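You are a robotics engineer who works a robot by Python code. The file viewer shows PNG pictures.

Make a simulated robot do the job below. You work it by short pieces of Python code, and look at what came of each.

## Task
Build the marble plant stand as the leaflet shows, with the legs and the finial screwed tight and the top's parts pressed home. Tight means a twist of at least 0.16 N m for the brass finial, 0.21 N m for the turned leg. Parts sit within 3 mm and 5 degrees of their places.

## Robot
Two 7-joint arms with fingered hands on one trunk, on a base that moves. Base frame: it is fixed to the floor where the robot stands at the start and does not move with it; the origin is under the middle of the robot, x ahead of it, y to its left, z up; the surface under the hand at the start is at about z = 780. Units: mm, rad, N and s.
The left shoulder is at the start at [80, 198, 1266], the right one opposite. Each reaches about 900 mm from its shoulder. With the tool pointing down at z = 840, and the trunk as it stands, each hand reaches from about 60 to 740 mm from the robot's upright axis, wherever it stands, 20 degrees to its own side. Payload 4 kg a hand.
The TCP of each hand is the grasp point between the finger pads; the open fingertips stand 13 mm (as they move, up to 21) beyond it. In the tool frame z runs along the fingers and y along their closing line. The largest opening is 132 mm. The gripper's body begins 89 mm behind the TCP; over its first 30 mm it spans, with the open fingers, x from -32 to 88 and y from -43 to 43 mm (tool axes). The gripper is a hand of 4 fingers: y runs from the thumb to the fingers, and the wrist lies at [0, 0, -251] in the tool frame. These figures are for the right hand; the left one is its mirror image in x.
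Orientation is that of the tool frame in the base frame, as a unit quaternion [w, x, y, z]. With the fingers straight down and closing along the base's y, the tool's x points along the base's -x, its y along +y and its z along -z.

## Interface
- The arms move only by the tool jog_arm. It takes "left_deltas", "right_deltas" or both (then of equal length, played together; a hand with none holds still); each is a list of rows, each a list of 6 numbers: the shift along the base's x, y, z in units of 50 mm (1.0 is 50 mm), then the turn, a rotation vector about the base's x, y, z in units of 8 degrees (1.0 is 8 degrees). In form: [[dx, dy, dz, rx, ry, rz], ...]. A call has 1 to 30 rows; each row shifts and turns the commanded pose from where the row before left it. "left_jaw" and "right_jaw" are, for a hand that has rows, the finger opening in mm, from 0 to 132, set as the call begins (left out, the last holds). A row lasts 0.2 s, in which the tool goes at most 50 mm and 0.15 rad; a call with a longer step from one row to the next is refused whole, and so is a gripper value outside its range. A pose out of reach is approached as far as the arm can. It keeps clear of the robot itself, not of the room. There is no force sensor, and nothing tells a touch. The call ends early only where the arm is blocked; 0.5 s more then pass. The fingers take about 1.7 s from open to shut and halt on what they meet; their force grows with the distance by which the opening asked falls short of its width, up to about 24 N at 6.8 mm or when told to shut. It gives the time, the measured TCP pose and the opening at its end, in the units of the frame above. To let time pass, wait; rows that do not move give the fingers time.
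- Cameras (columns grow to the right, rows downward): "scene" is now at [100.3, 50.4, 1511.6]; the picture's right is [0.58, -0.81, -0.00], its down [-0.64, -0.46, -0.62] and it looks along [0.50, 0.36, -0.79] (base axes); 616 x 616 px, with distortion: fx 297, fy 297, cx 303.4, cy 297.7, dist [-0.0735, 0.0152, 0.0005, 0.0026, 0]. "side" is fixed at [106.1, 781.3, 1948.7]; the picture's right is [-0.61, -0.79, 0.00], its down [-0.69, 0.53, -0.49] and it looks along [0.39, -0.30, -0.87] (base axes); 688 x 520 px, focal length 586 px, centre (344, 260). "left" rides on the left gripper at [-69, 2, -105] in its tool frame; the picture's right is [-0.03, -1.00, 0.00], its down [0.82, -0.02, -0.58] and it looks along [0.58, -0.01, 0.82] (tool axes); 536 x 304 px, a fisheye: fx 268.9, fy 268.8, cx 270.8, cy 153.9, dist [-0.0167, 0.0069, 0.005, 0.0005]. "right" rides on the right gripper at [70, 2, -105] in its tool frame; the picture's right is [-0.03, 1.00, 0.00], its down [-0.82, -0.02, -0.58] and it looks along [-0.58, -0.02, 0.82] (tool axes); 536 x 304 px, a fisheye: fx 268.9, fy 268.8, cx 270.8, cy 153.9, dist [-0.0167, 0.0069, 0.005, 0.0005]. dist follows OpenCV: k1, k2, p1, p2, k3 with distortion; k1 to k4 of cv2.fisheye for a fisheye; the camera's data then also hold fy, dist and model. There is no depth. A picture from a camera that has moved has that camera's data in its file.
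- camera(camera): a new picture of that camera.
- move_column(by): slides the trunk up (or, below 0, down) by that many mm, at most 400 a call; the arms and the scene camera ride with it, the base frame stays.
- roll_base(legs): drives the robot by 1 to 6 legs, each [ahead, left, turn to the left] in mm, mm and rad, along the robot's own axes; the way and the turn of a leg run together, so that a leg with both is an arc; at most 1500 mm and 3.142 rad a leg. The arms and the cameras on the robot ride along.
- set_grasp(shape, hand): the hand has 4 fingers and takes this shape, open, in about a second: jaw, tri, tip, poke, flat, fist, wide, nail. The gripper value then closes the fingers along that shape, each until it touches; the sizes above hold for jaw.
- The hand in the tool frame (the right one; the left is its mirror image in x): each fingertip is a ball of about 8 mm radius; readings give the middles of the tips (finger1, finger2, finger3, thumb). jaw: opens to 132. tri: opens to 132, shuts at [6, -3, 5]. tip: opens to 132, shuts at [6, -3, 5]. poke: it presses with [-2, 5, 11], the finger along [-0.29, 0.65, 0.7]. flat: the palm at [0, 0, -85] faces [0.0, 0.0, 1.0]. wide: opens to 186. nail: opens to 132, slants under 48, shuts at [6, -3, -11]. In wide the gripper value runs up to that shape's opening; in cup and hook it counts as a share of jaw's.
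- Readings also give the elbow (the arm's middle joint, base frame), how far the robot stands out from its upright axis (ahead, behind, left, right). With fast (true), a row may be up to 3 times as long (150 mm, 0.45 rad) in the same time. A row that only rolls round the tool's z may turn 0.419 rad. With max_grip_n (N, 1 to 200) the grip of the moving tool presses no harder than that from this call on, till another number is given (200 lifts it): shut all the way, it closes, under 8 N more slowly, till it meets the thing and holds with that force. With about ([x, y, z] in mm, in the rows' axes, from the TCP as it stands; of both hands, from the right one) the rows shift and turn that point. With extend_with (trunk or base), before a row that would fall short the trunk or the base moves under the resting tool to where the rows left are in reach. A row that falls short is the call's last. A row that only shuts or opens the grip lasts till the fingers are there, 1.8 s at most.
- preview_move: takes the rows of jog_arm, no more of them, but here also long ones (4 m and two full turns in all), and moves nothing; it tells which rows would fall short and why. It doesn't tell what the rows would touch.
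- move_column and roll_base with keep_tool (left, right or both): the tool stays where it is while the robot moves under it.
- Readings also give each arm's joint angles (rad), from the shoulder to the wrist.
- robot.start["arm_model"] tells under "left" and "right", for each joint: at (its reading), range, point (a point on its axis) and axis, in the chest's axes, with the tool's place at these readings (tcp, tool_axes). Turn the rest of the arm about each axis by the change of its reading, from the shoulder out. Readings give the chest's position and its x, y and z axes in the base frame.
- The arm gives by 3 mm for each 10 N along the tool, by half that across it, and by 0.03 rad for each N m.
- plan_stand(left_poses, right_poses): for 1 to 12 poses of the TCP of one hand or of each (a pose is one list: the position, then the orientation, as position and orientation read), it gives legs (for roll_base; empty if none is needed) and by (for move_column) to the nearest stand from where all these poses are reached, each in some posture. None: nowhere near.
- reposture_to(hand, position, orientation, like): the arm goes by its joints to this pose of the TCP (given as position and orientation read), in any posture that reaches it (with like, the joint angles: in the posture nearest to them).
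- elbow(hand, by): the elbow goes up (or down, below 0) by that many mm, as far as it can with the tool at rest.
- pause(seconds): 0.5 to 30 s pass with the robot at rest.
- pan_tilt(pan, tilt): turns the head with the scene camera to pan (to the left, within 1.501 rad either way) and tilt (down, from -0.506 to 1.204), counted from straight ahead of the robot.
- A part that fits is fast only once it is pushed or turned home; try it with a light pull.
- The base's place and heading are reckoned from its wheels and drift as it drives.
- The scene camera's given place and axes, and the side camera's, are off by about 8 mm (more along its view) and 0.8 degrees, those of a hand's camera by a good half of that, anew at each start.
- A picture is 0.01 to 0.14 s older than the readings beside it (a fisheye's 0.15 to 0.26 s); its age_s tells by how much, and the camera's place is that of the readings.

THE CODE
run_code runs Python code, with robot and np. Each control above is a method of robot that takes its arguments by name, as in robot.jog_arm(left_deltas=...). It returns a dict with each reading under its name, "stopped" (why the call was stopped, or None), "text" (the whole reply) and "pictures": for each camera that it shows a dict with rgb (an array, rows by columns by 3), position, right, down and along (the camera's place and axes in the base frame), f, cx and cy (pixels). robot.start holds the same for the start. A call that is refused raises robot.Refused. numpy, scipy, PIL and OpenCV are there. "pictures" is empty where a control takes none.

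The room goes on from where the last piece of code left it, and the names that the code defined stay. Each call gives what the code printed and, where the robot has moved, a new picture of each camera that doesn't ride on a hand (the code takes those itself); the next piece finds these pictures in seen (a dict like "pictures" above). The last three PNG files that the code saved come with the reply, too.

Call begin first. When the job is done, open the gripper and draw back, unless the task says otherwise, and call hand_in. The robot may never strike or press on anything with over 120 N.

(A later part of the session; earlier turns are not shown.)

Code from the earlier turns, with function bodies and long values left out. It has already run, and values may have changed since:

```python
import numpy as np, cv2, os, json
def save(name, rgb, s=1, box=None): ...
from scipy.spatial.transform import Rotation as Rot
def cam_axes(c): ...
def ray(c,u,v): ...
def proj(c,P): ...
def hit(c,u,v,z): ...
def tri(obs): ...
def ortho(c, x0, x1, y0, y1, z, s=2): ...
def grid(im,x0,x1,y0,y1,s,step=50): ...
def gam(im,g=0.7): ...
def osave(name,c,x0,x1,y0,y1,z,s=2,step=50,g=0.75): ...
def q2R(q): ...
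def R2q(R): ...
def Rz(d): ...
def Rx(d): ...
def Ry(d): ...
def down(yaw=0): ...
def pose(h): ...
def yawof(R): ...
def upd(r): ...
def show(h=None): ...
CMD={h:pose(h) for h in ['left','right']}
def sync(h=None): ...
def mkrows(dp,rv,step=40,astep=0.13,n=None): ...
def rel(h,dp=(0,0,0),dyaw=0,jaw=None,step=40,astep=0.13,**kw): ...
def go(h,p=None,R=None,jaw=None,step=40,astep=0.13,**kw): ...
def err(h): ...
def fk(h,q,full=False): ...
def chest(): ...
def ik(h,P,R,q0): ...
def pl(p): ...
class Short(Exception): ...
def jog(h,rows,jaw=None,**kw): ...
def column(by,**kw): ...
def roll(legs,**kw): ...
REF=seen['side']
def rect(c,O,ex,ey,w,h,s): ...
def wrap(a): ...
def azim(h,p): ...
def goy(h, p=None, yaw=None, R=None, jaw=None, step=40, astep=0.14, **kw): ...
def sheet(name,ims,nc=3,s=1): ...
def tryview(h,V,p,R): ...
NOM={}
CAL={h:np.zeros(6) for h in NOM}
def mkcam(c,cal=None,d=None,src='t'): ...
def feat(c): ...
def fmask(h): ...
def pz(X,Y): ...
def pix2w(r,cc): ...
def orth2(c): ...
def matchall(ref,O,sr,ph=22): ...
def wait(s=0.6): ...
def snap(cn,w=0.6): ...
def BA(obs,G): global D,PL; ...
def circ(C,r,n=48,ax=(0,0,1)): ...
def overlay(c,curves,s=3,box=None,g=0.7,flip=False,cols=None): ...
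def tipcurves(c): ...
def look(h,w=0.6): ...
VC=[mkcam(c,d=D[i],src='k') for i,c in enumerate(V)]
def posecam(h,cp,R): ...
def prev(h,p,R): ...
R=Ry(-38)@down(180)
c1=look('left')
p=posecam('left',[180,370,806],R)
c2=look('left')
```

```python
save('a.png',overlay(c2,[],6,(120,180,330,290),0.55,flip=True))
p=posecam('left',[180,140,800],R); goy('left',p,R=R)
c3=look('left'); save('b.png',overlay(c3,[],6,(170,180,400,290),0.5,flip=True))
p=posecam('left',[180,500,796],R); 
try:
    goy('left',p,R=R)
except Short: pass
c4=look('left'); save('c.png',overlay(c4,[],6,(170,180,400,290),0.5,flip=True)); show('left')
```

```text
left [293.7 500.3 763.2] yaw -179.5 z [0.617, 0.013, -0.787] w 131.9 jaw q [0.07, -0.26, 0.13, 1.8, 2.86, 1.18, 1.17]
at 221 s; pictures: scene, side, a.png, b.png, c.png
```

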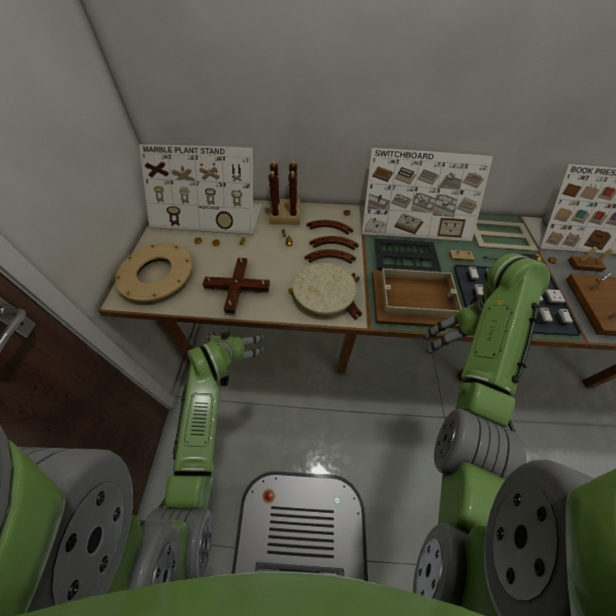

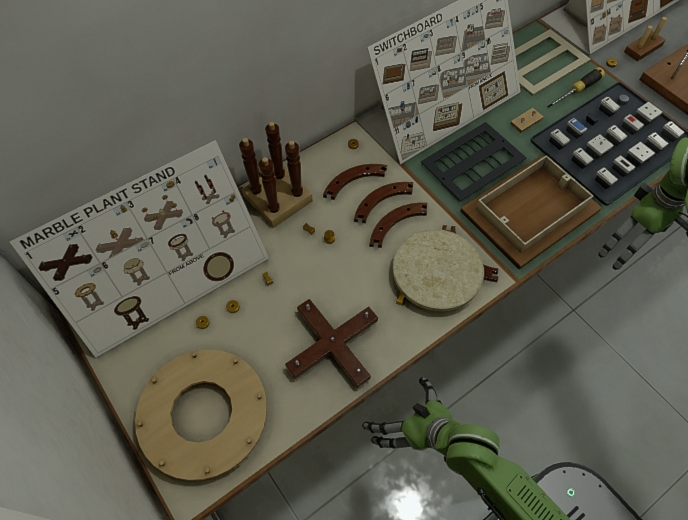

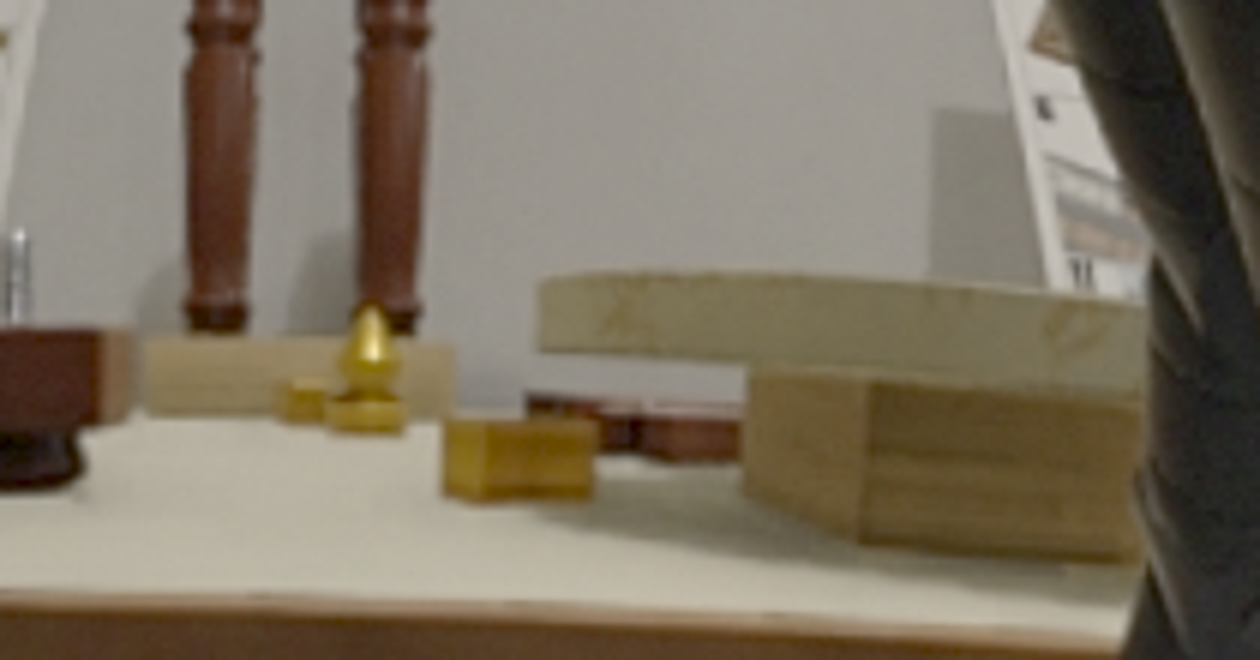

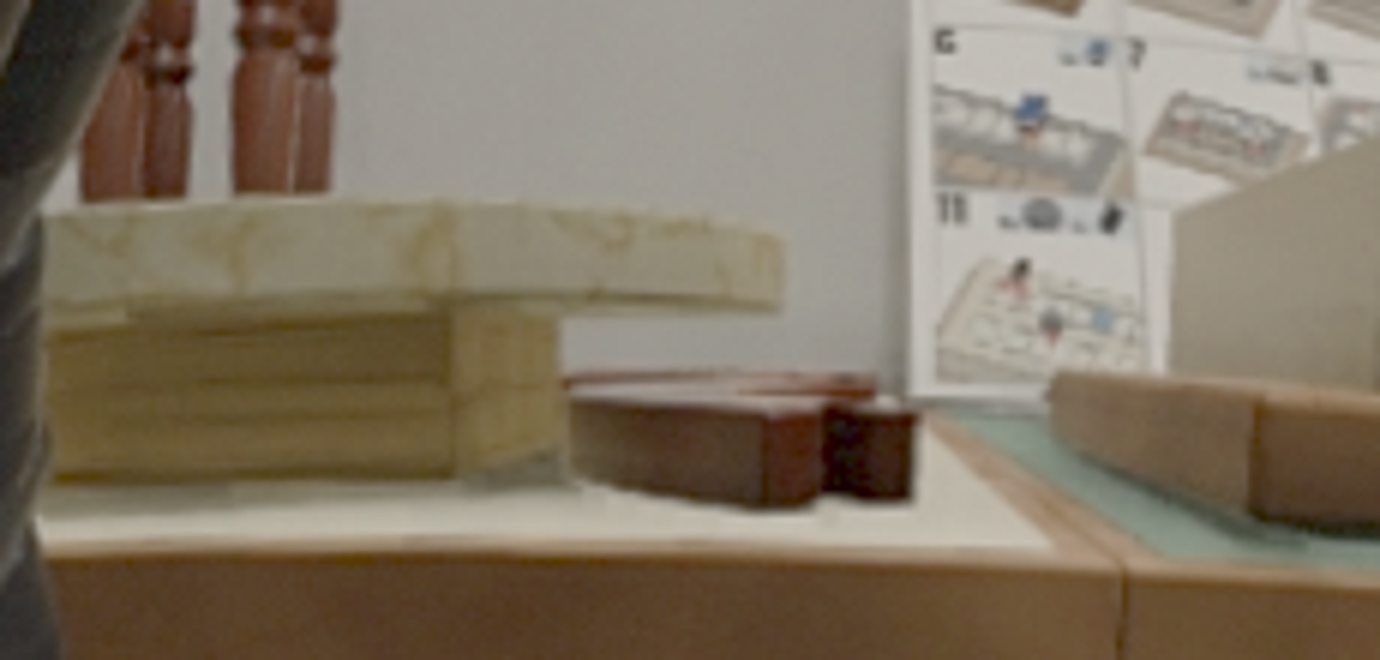

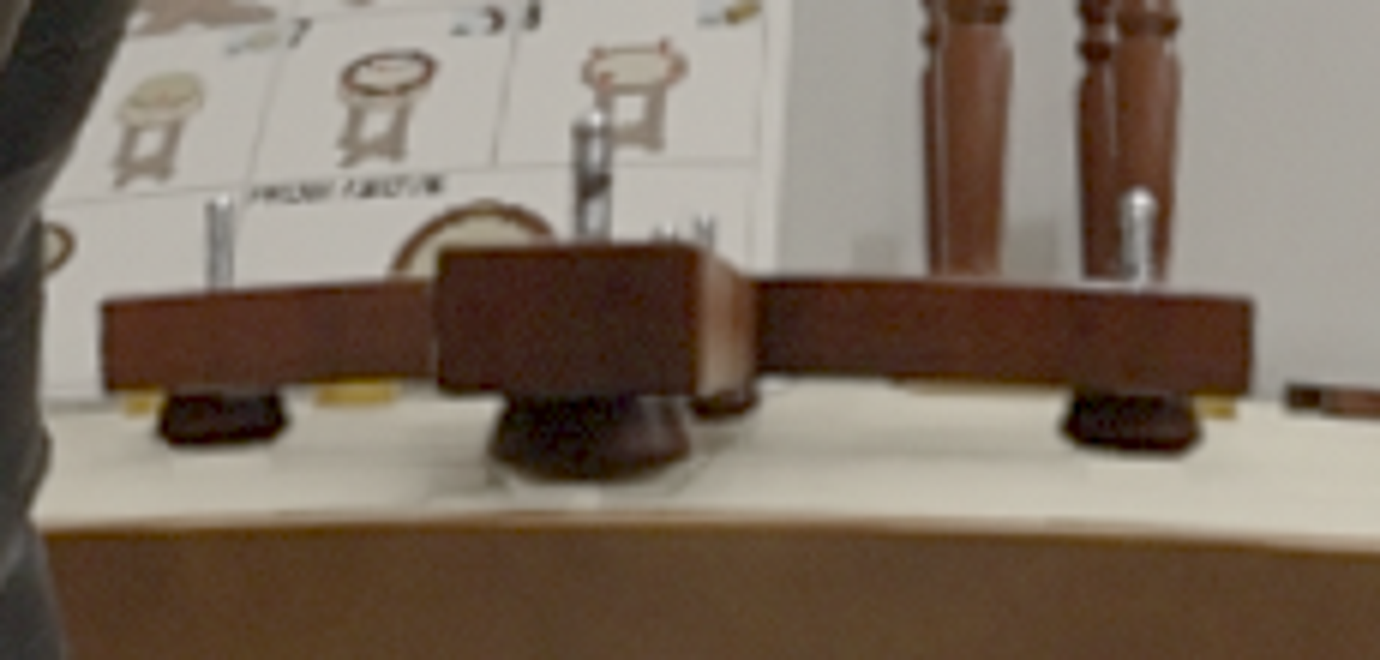

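```python
goy('left',[270,480,860],180); goy('left',[260,520,920],180); goy('right',[250,20,920],0)
column(100); roll([[330,0,0]]); show()
goy('left',[620,620,960],180)
goy('right',[700,200,950],90); goy('right',[730,240,850],178)
c1=look('right'); save('a.png',overlay(c1,[],2.5,None,0.55,flip=True))
goy('right',[720,250,950],90); goy('right',[760,230,880],90)
c2=look('right'); save('b.png',overlay(c2,[],2.5,None,0.55,flip=True)); show()
```

```text
left [ 594.9  527.5 1021.5] yaw -179.3 z [0.002, 0.002, -1.0] w 131.9 jaw q [0.1, -0.19, 0.97, 1.27, 1.89, 2.81, 0.22]
right [ 588.4   26.9 1017.7] yaw 0.2 z [-0.002, -0.002, -1.0] w 132.0 jaw q [0.16, -0.33, 1.2, 1.1, 2.08, 2.6, 0.35]
base [117.4, 284.9, 0.013] chest [119.9, 285.1, 1424.1] t 229.7 out [534.0, 275.0, 323.0, 344.0]
left [615.3 622.2 960.4] yaw -179.9 z [-0.002, -0.002, -1.0] w 131.9 jaw q [0.31, 0.01, 0.72, 1.15, 2.22, 2.41, 0.34]
right [759.6 228.2 878.5] yaw 90.2 z [-0.001, -0.001, -1.0] w 132.0 jaw q [-0.23, 0.98, -0.04, 0.32, 2.71, 1.5, -0.19]
base [117.3, 284.9, 0.013] chest [119.4, 286.1, 1423.0] t 241.7 out [727.0, 275.0, 416.0, 278.0]
at 242 s; pictures: scene, side, a.png, b.png
```

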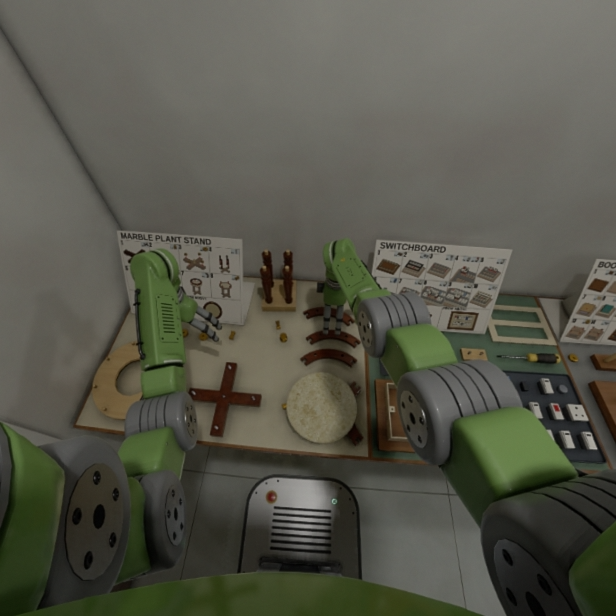

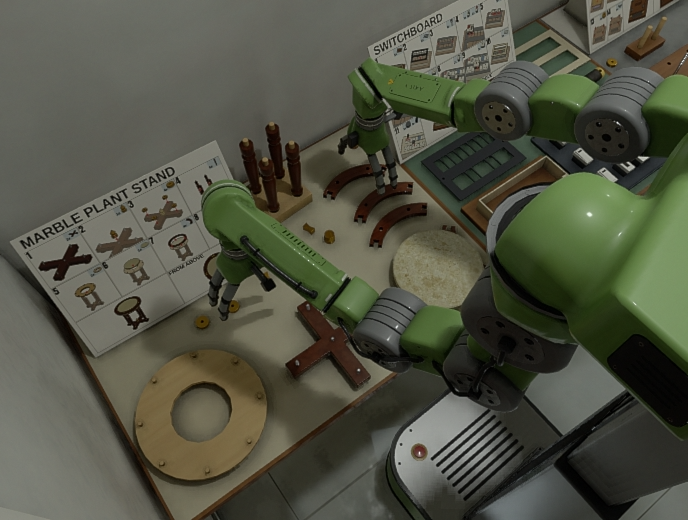

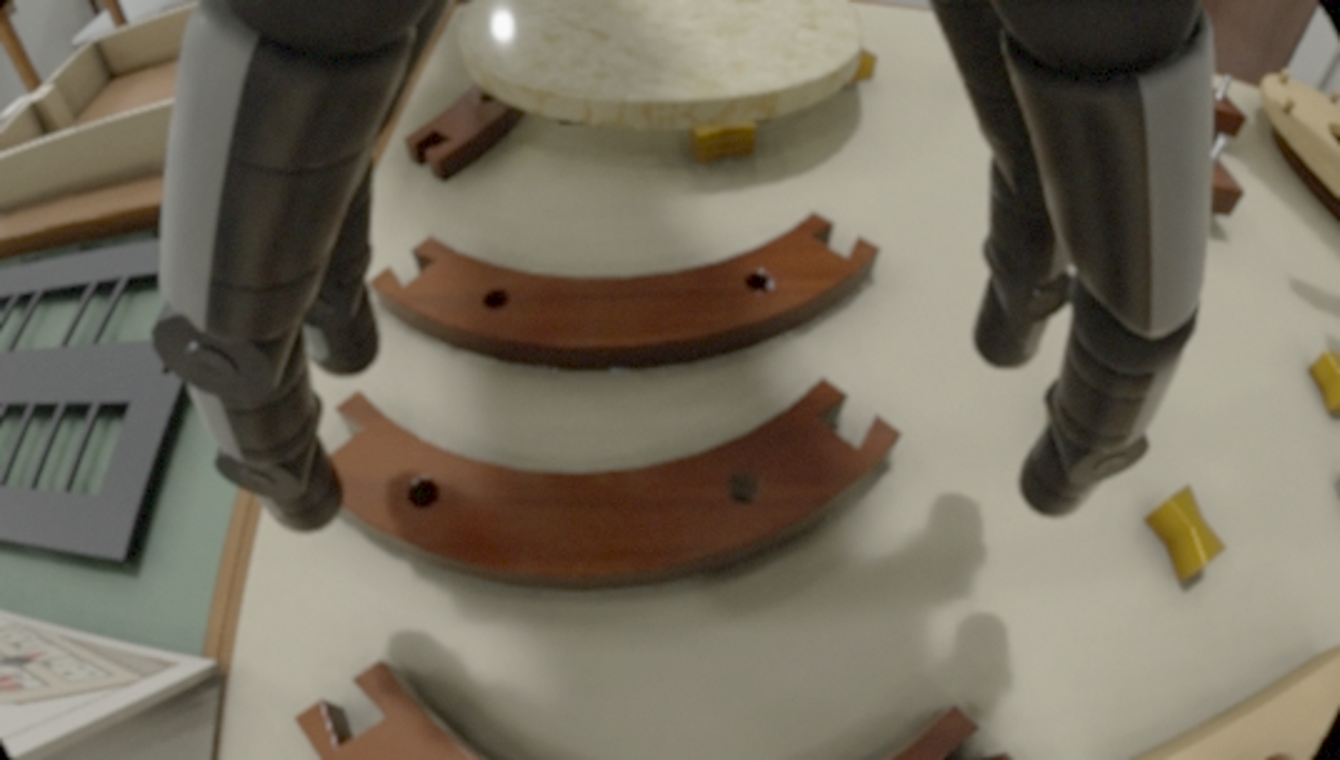

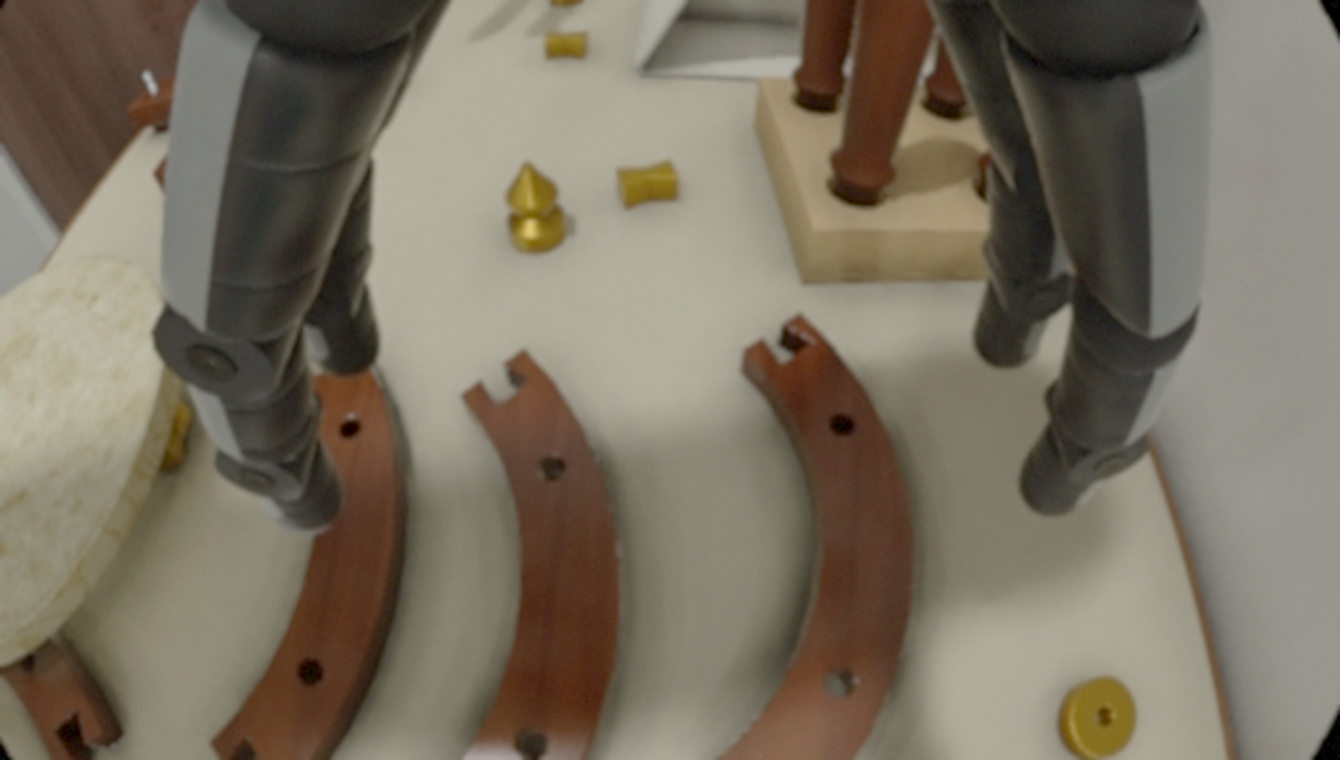

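```python
goy('right',[720,200,960],60); goy('right',[600,60,1000],0)
goy('left',[620,740,930],90); goy('left',[640,760,880],-30)
c1=look('left'); save('a.png',overlay(c1,[],2.5,None,0.6,flip=True))
goy('left',[620,700,930],90); goy('left',[680,490,950],180)
c2=look('left'); save('b.png',overlay(c2,[],2.5,None,0.6,flip=True)); show()
save('c.png',gam(seen['side']['rgb']),4,(440,0,688,200))
```

```text
left [680.2 490.7 949.3] yaw 180.0 z [0.002, -0.002, -1.0] w 131.9 jaw q [0.01, 0.23, 0.51, 1.08, 2.3, 2.3, 0.71]
right [ 601.1   56.9 1003.3] yaw 0.2 z [0.002, 0.004, -1.0] w 132.0 jaw q [0.09, -0.2, 0.96, 1.24, 2.04, 2.66, 0.38]
base [117.3, 284.9, 0.013] chest [118.6, 283.9, 1421.4] t 266.3 out [627.0, 275.0, 284.0, 315.0]
at 266 s; pictures: scene, side, a.png, b.png, c.png
```

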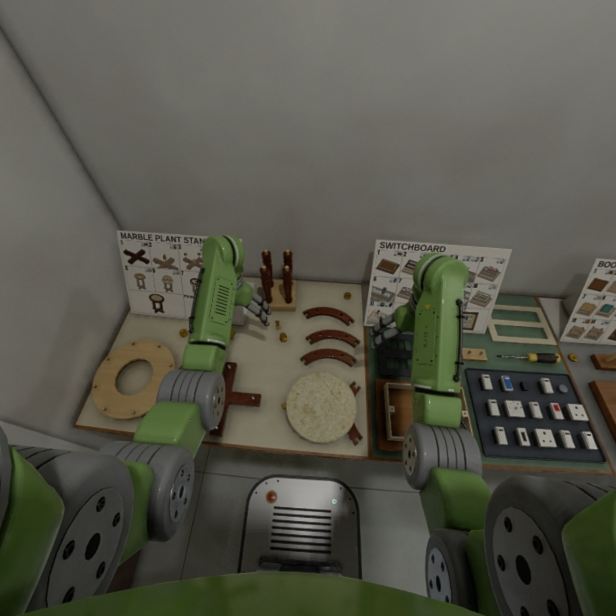

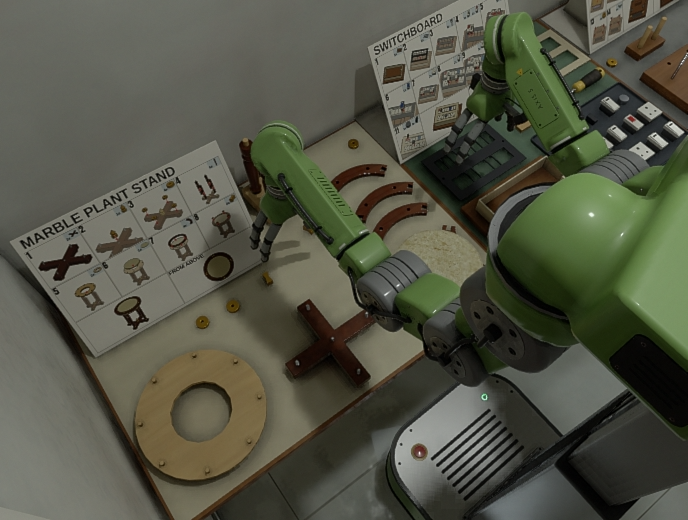

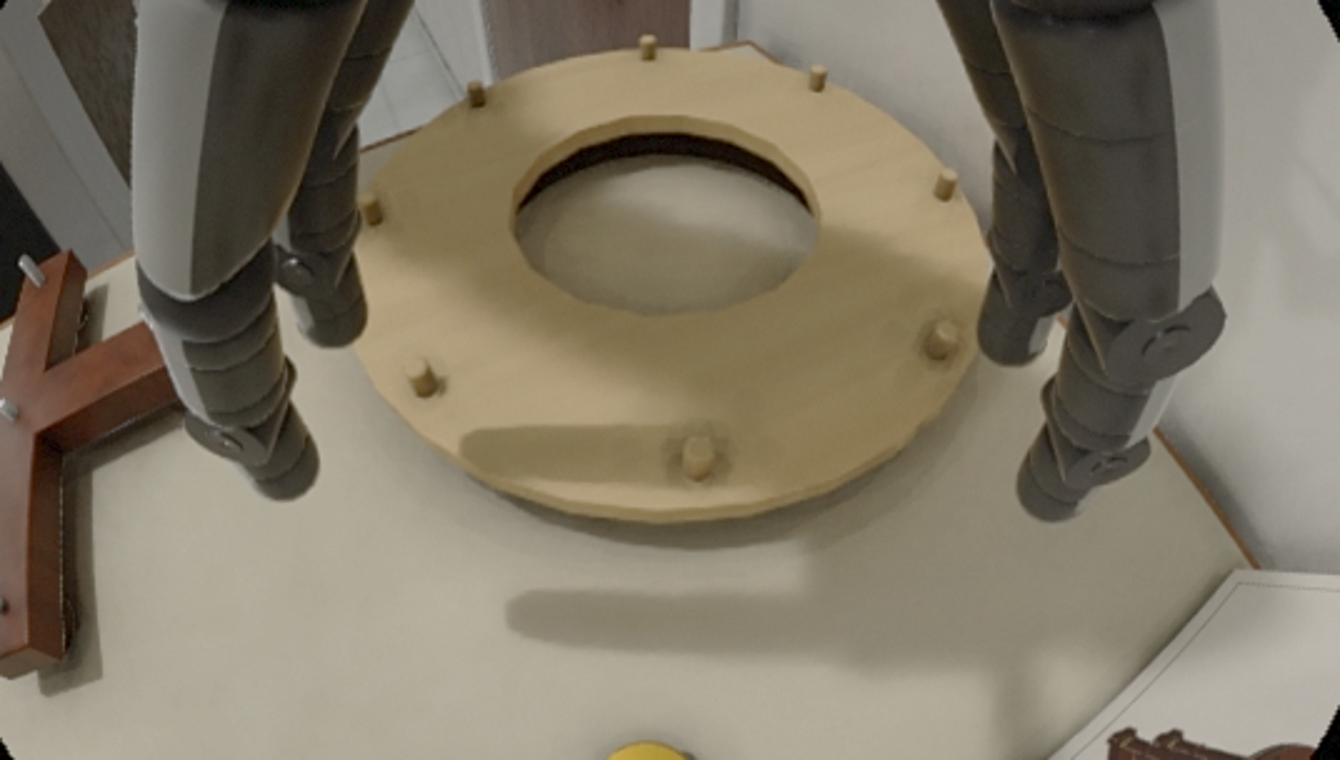

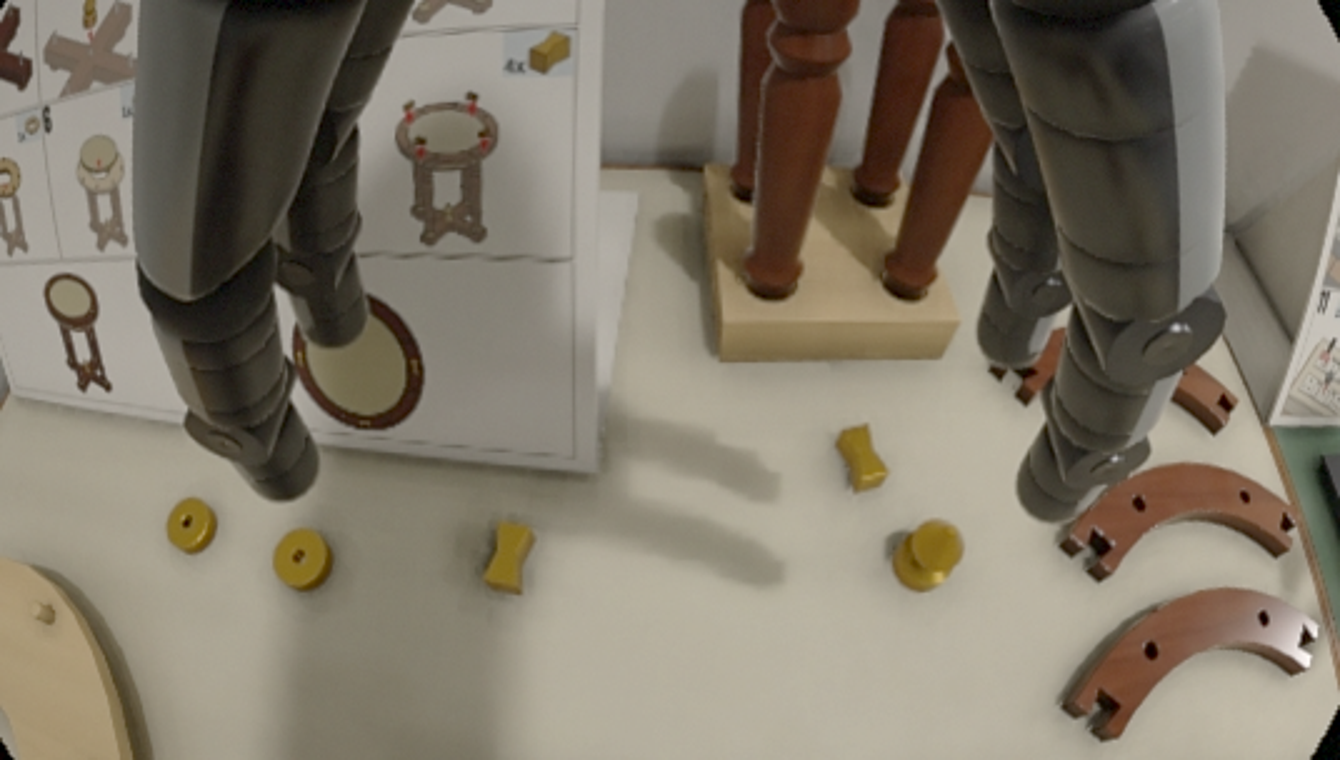

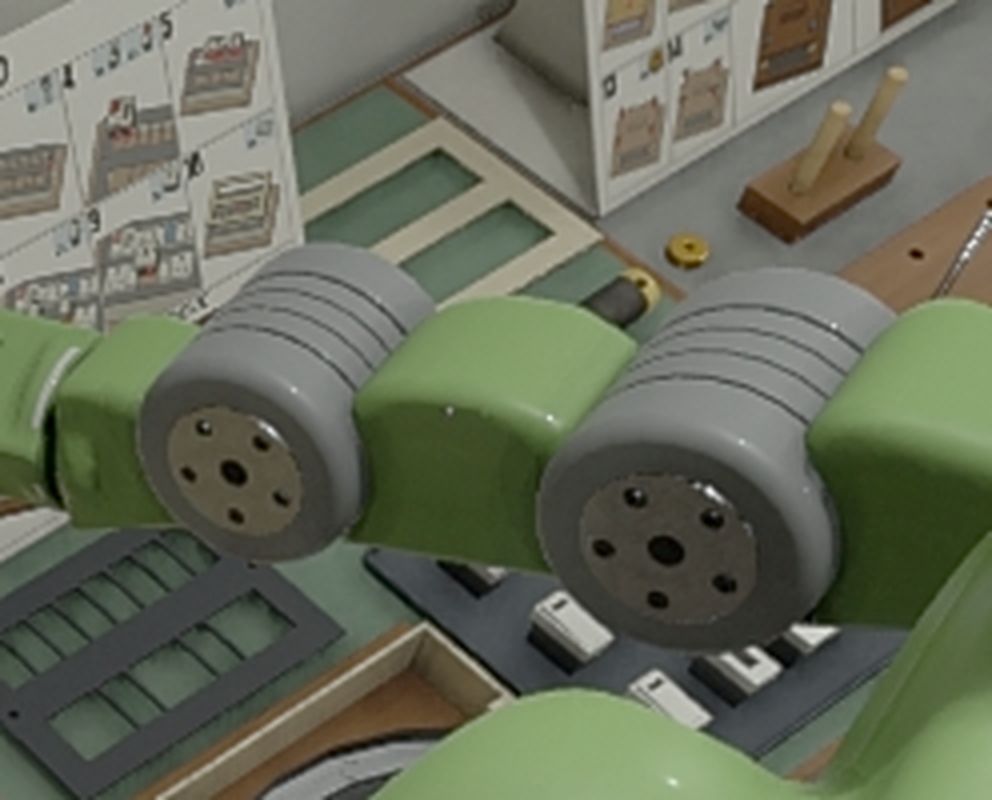

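```python
known={'col1':(688,718,784),'col2':(680,648,784),'key1':(692,552,786),'fin':(690,378,786),'key2':(742,402,786),'col3':(885,160,784),'key3':(478,348,786)}
im=overlay(c4,[[v] for v in known.values()],6,(120,180,400,290),0.45,flip=True); save('a.png',im)
def brass(c):
    im=c['rgb'].astype(float)+1
    return ((im[...,2]/im[...,1]<0.42)&(im[...,1]/im[...,0]>0.62)&(im[...,1]>35)).astype(np.uint8)
for nm,c in [('V%d'%i,c) for i,c in enumerate(VC)]+[('ref',REF)]:
    n,lab,st,ce=cv2.connectedComponentsWithStats(brass(c))
    out=[]
    for k in range(1,n):
        if st[k,4]>=5:
            d=ray(c,*ce[k])
            if d[2]>-0.1: continue
            P=hit(c,*ce[k],788)
            if 330<P[0]<1000 and 90<P[1]<1000 and min(np.hypot(P[0]-v[0],P[1]-v[1]) for v in known.values())>40: out.append((np.round(P[:2]).tolist(),int(st[k,4])))
    if out: print(nm,out)
```

```text
V5 [([733.0, 111.0], 6)]
V20 [([359.0, 195.0], 5)]
ref [([925.0, 497.0], 7), ([510.0, 102.0], 618), ([827.0, 462.0], 9), ([570.0, 929.0], 5)]
at 266 s; pictures: a.png
```

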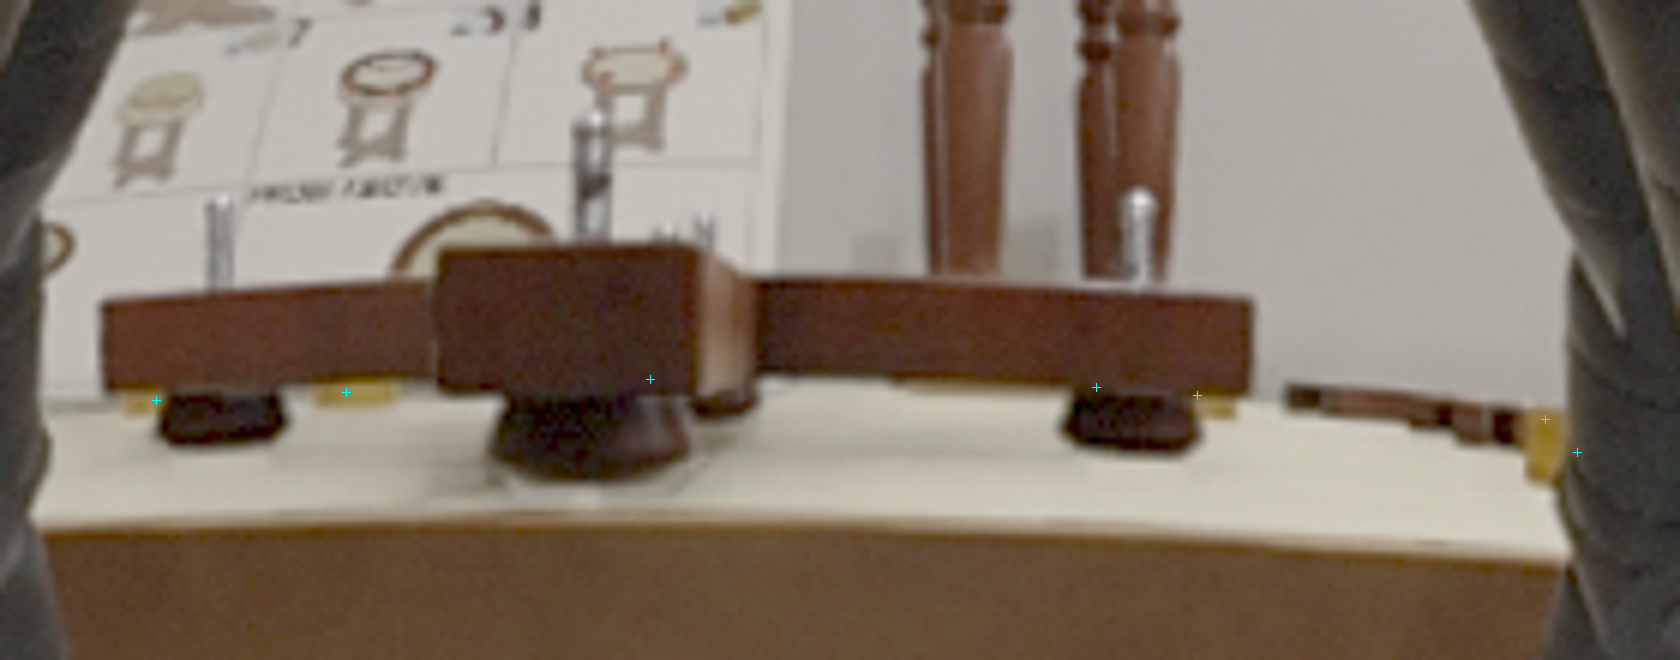

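```python
goy('left',[600,600,1000],180)
goy('right',[640,160,1000],60)
roll([[110,0,0]]); show()
goy('right',[800,230,960],90); goy('right',[850,250,930],90)
c1=look('right'); save('a.png',overlay(c1,[],2.5,None,0.6,flip=True))
goy('right',[850,250,930],R=Rx(22)@down(90))
c2=look('right'); save('b.png',overlay(c2,[],2.5,None,0.6,flip=True)); show()
```

```text
left [ 717.8  602.5 1000.7] yaw 179.9 z [-0.0, -0.004, -1.0] w 131.9 jaw q [0.28, -0.1, 0.9, 1.19, 2.05, 2.63, 0.19]
right [754.  159.2 998.1] yaw 59.8 z [-0.002, 0.003, -1.0] w 132.0 jaw q [-0.15, -0.06, 0.97, 1.01, 2.17, 2.48, -0.29]
base [225.9, 288.9, 0.008] chest [235.7, 285.8, 1421.1] t 272.1 out [608.0, 275.0, 396.0, 275.0]
left [ 715.7  603.  1000.7] yaw 179.9 z [0.002, -0.004, -1.0] w 131.9 jaw q [0.28, -0.14, 1.0, 1.13, 2.05, 2.63, 0.19]
right [847.4 252.2 930.5] yaw 90.2 z [0.001, 0.341, -0.94] w 132.0 jaw q [-0.14, 0.5, 0.35, 0.79, 2.86, 1.94, -0.48]
base [225.7, 288.8, 0.008] chest [234.2, 286.1, 1411.1] t 276.8 out [701.0, 275.0, 396.0, 275.0]
at 277 s; pictures: scene, side, a.png, b.png
```

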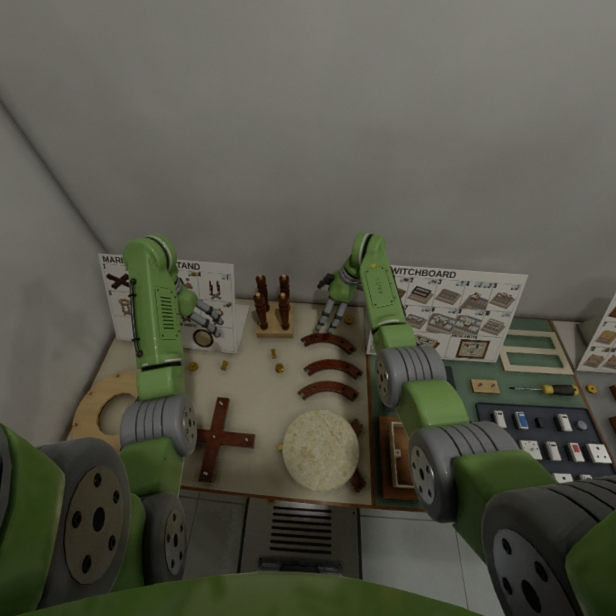

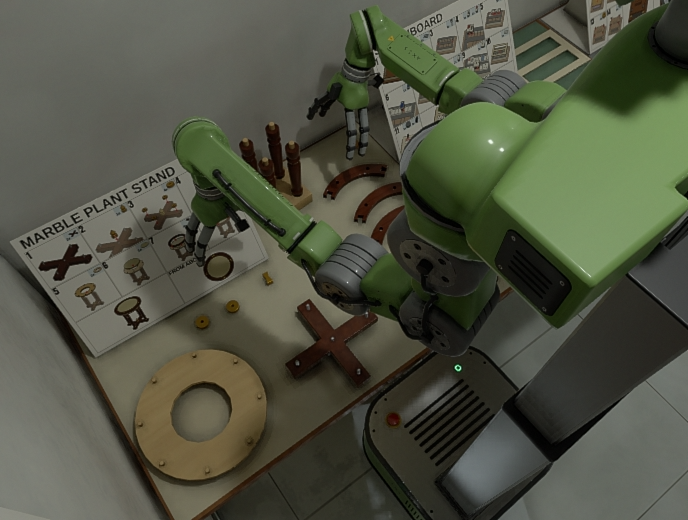

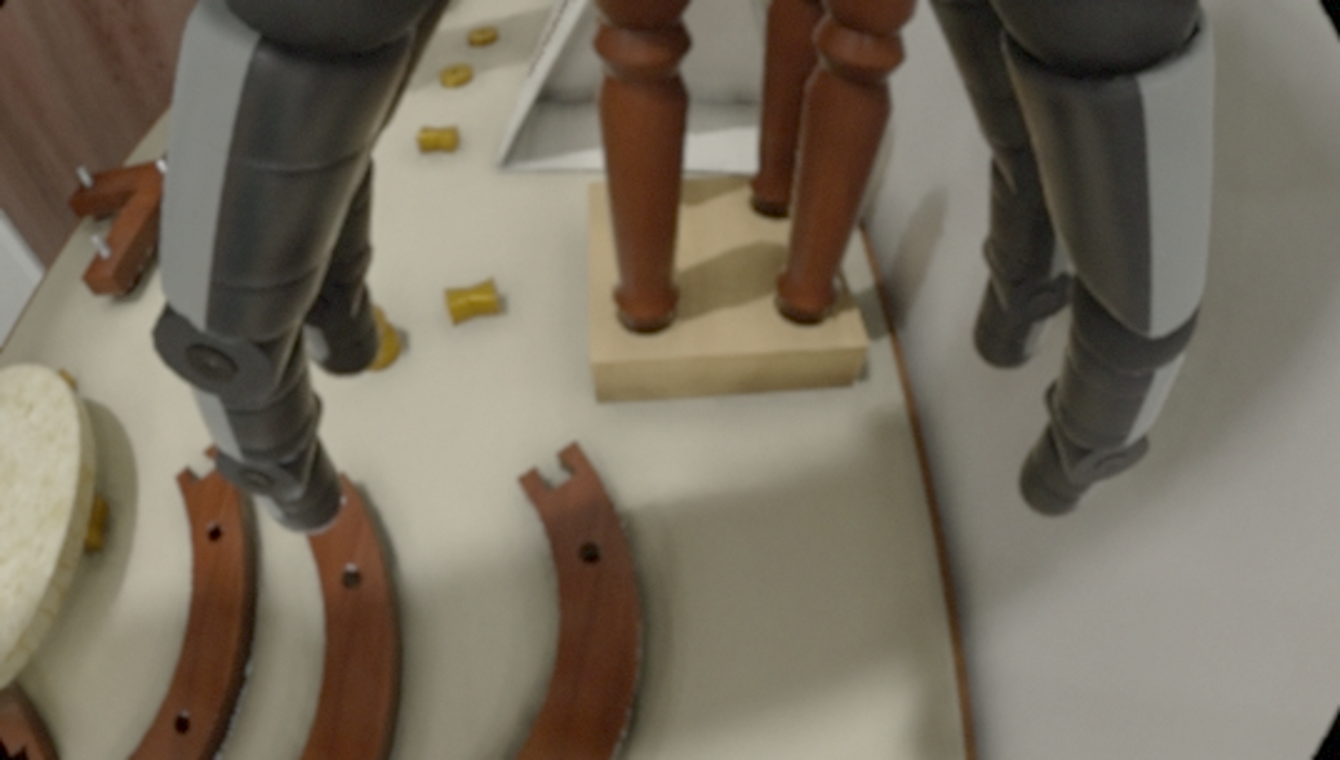

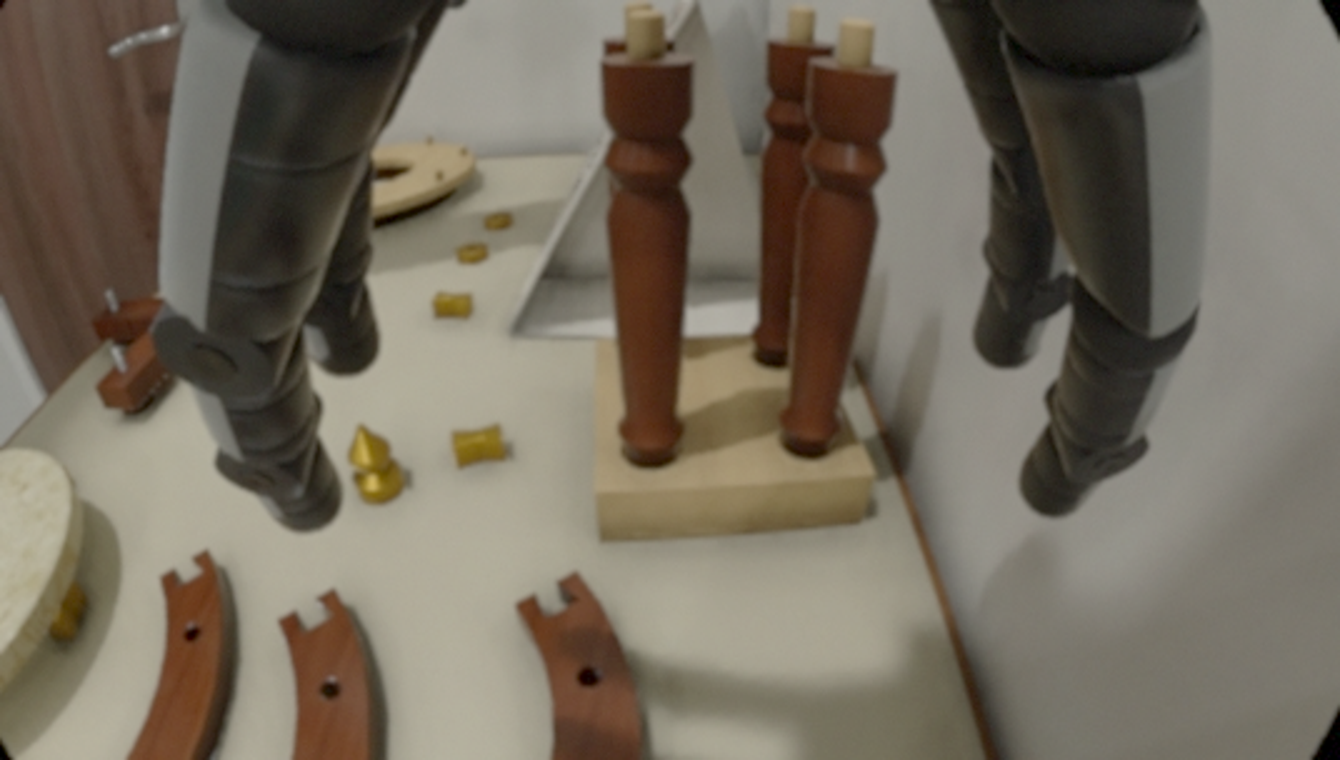

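```python
goy('right',[760,230,950],90); goy('right',[750,225,950],178)
goy('right',[790,225,830],R=Ry(12)@down(180)); show('right')
c5=look('right'); print(c5['position'])
save('a.png',overlay(c5,[],7,(180,210,380,304),0.5,flip=True))
goy('right',[750,225,950],178)
```

```text
right [790.9 227.  832.2] yaw 179.8 z [-0.181, 0.0, -0.983] w 132.0 jaw q [-0.25, 0.66, 0.28, 0.31, 2.66, 1.72, -1.85]
[875.41 220.52 919.81]
at 284 s; pictures: scene, side, a.png
```

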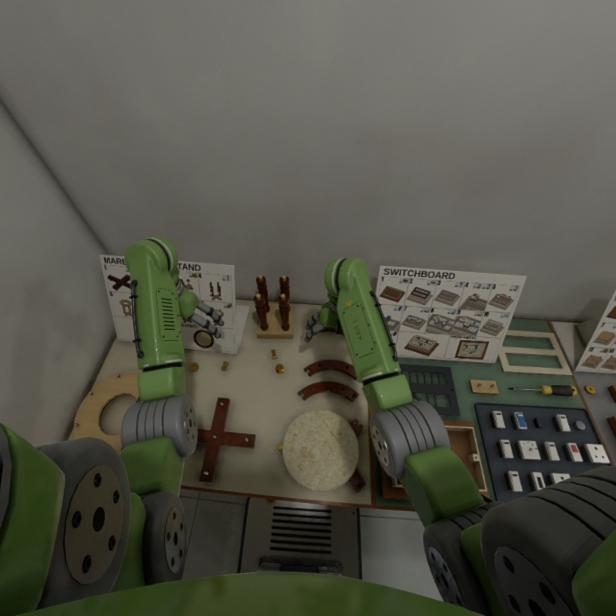

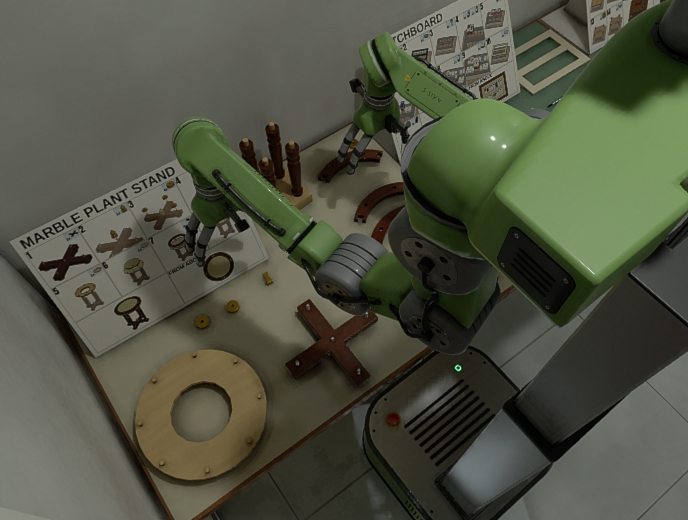

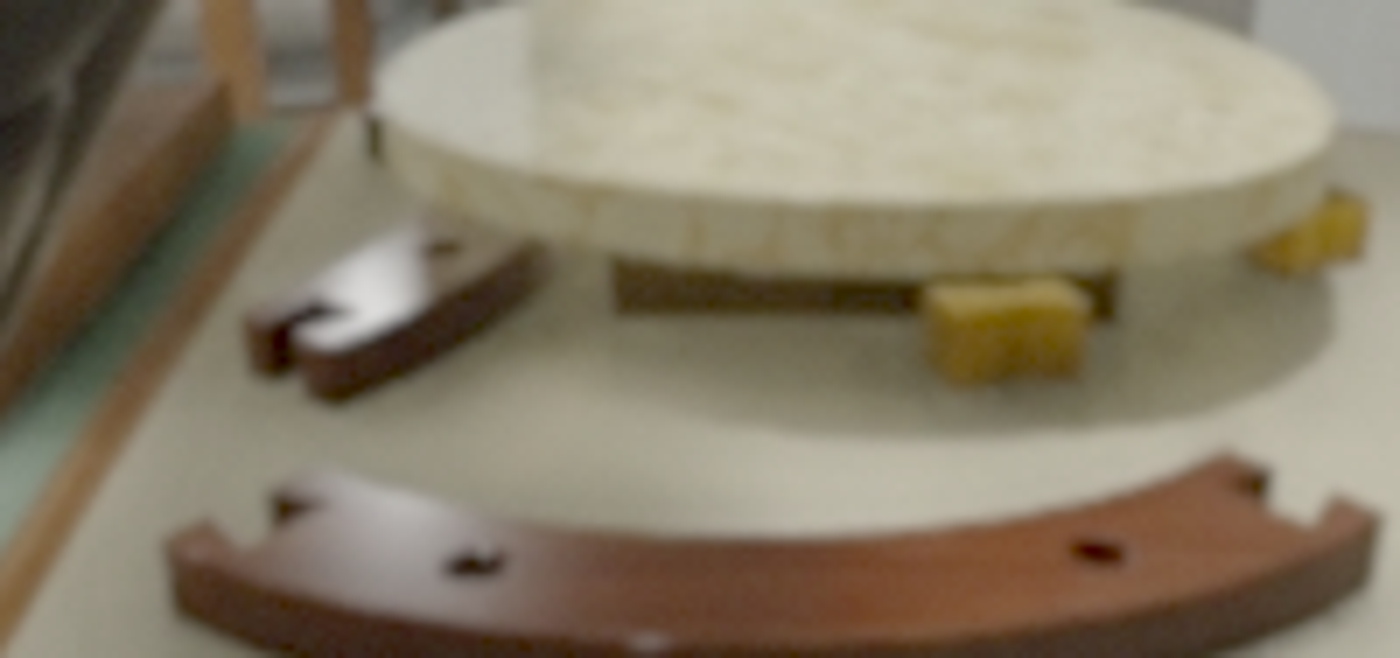

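```python
show()
sd=robot.camera(camera='side')['pictures']['side']
save('a.png',np.hstack([gam(REF['rgb'][90:260,280:440]),gam(sd['rgb'][90:260,280:440])]),4.5)
c=look('right'); save('b.png',overlay(c,[],2.5,None,0.6,flip=True))
save('c.png',overlay(c5,[],2.5,None,0.6,flip=True))
```

```text
left [ 715.9  601.1 1002.1] yaw 179.9 z [-0.0, -0.004, -1.0] w 131.9 jaw q [0.28, -0.13, 0.97, 1.14, 2.07, 2.61, 0.21]
right [748.  225.  950.7] yaw 178.3 z [0.032, 0.006, -0.999] w 132.0 jaw q [-0.3, -0.07, 0.95, 0.91, 2.36, 2.2, -2.01]
base [225.7, 288.8, 0.008] chest [232.5, 285.9, 1416.1] t 284.0 out [608.0, 275.0, 397.0, 282.0]
at 285 s; pictures: scene, side, a.png, b.png, c.png
```

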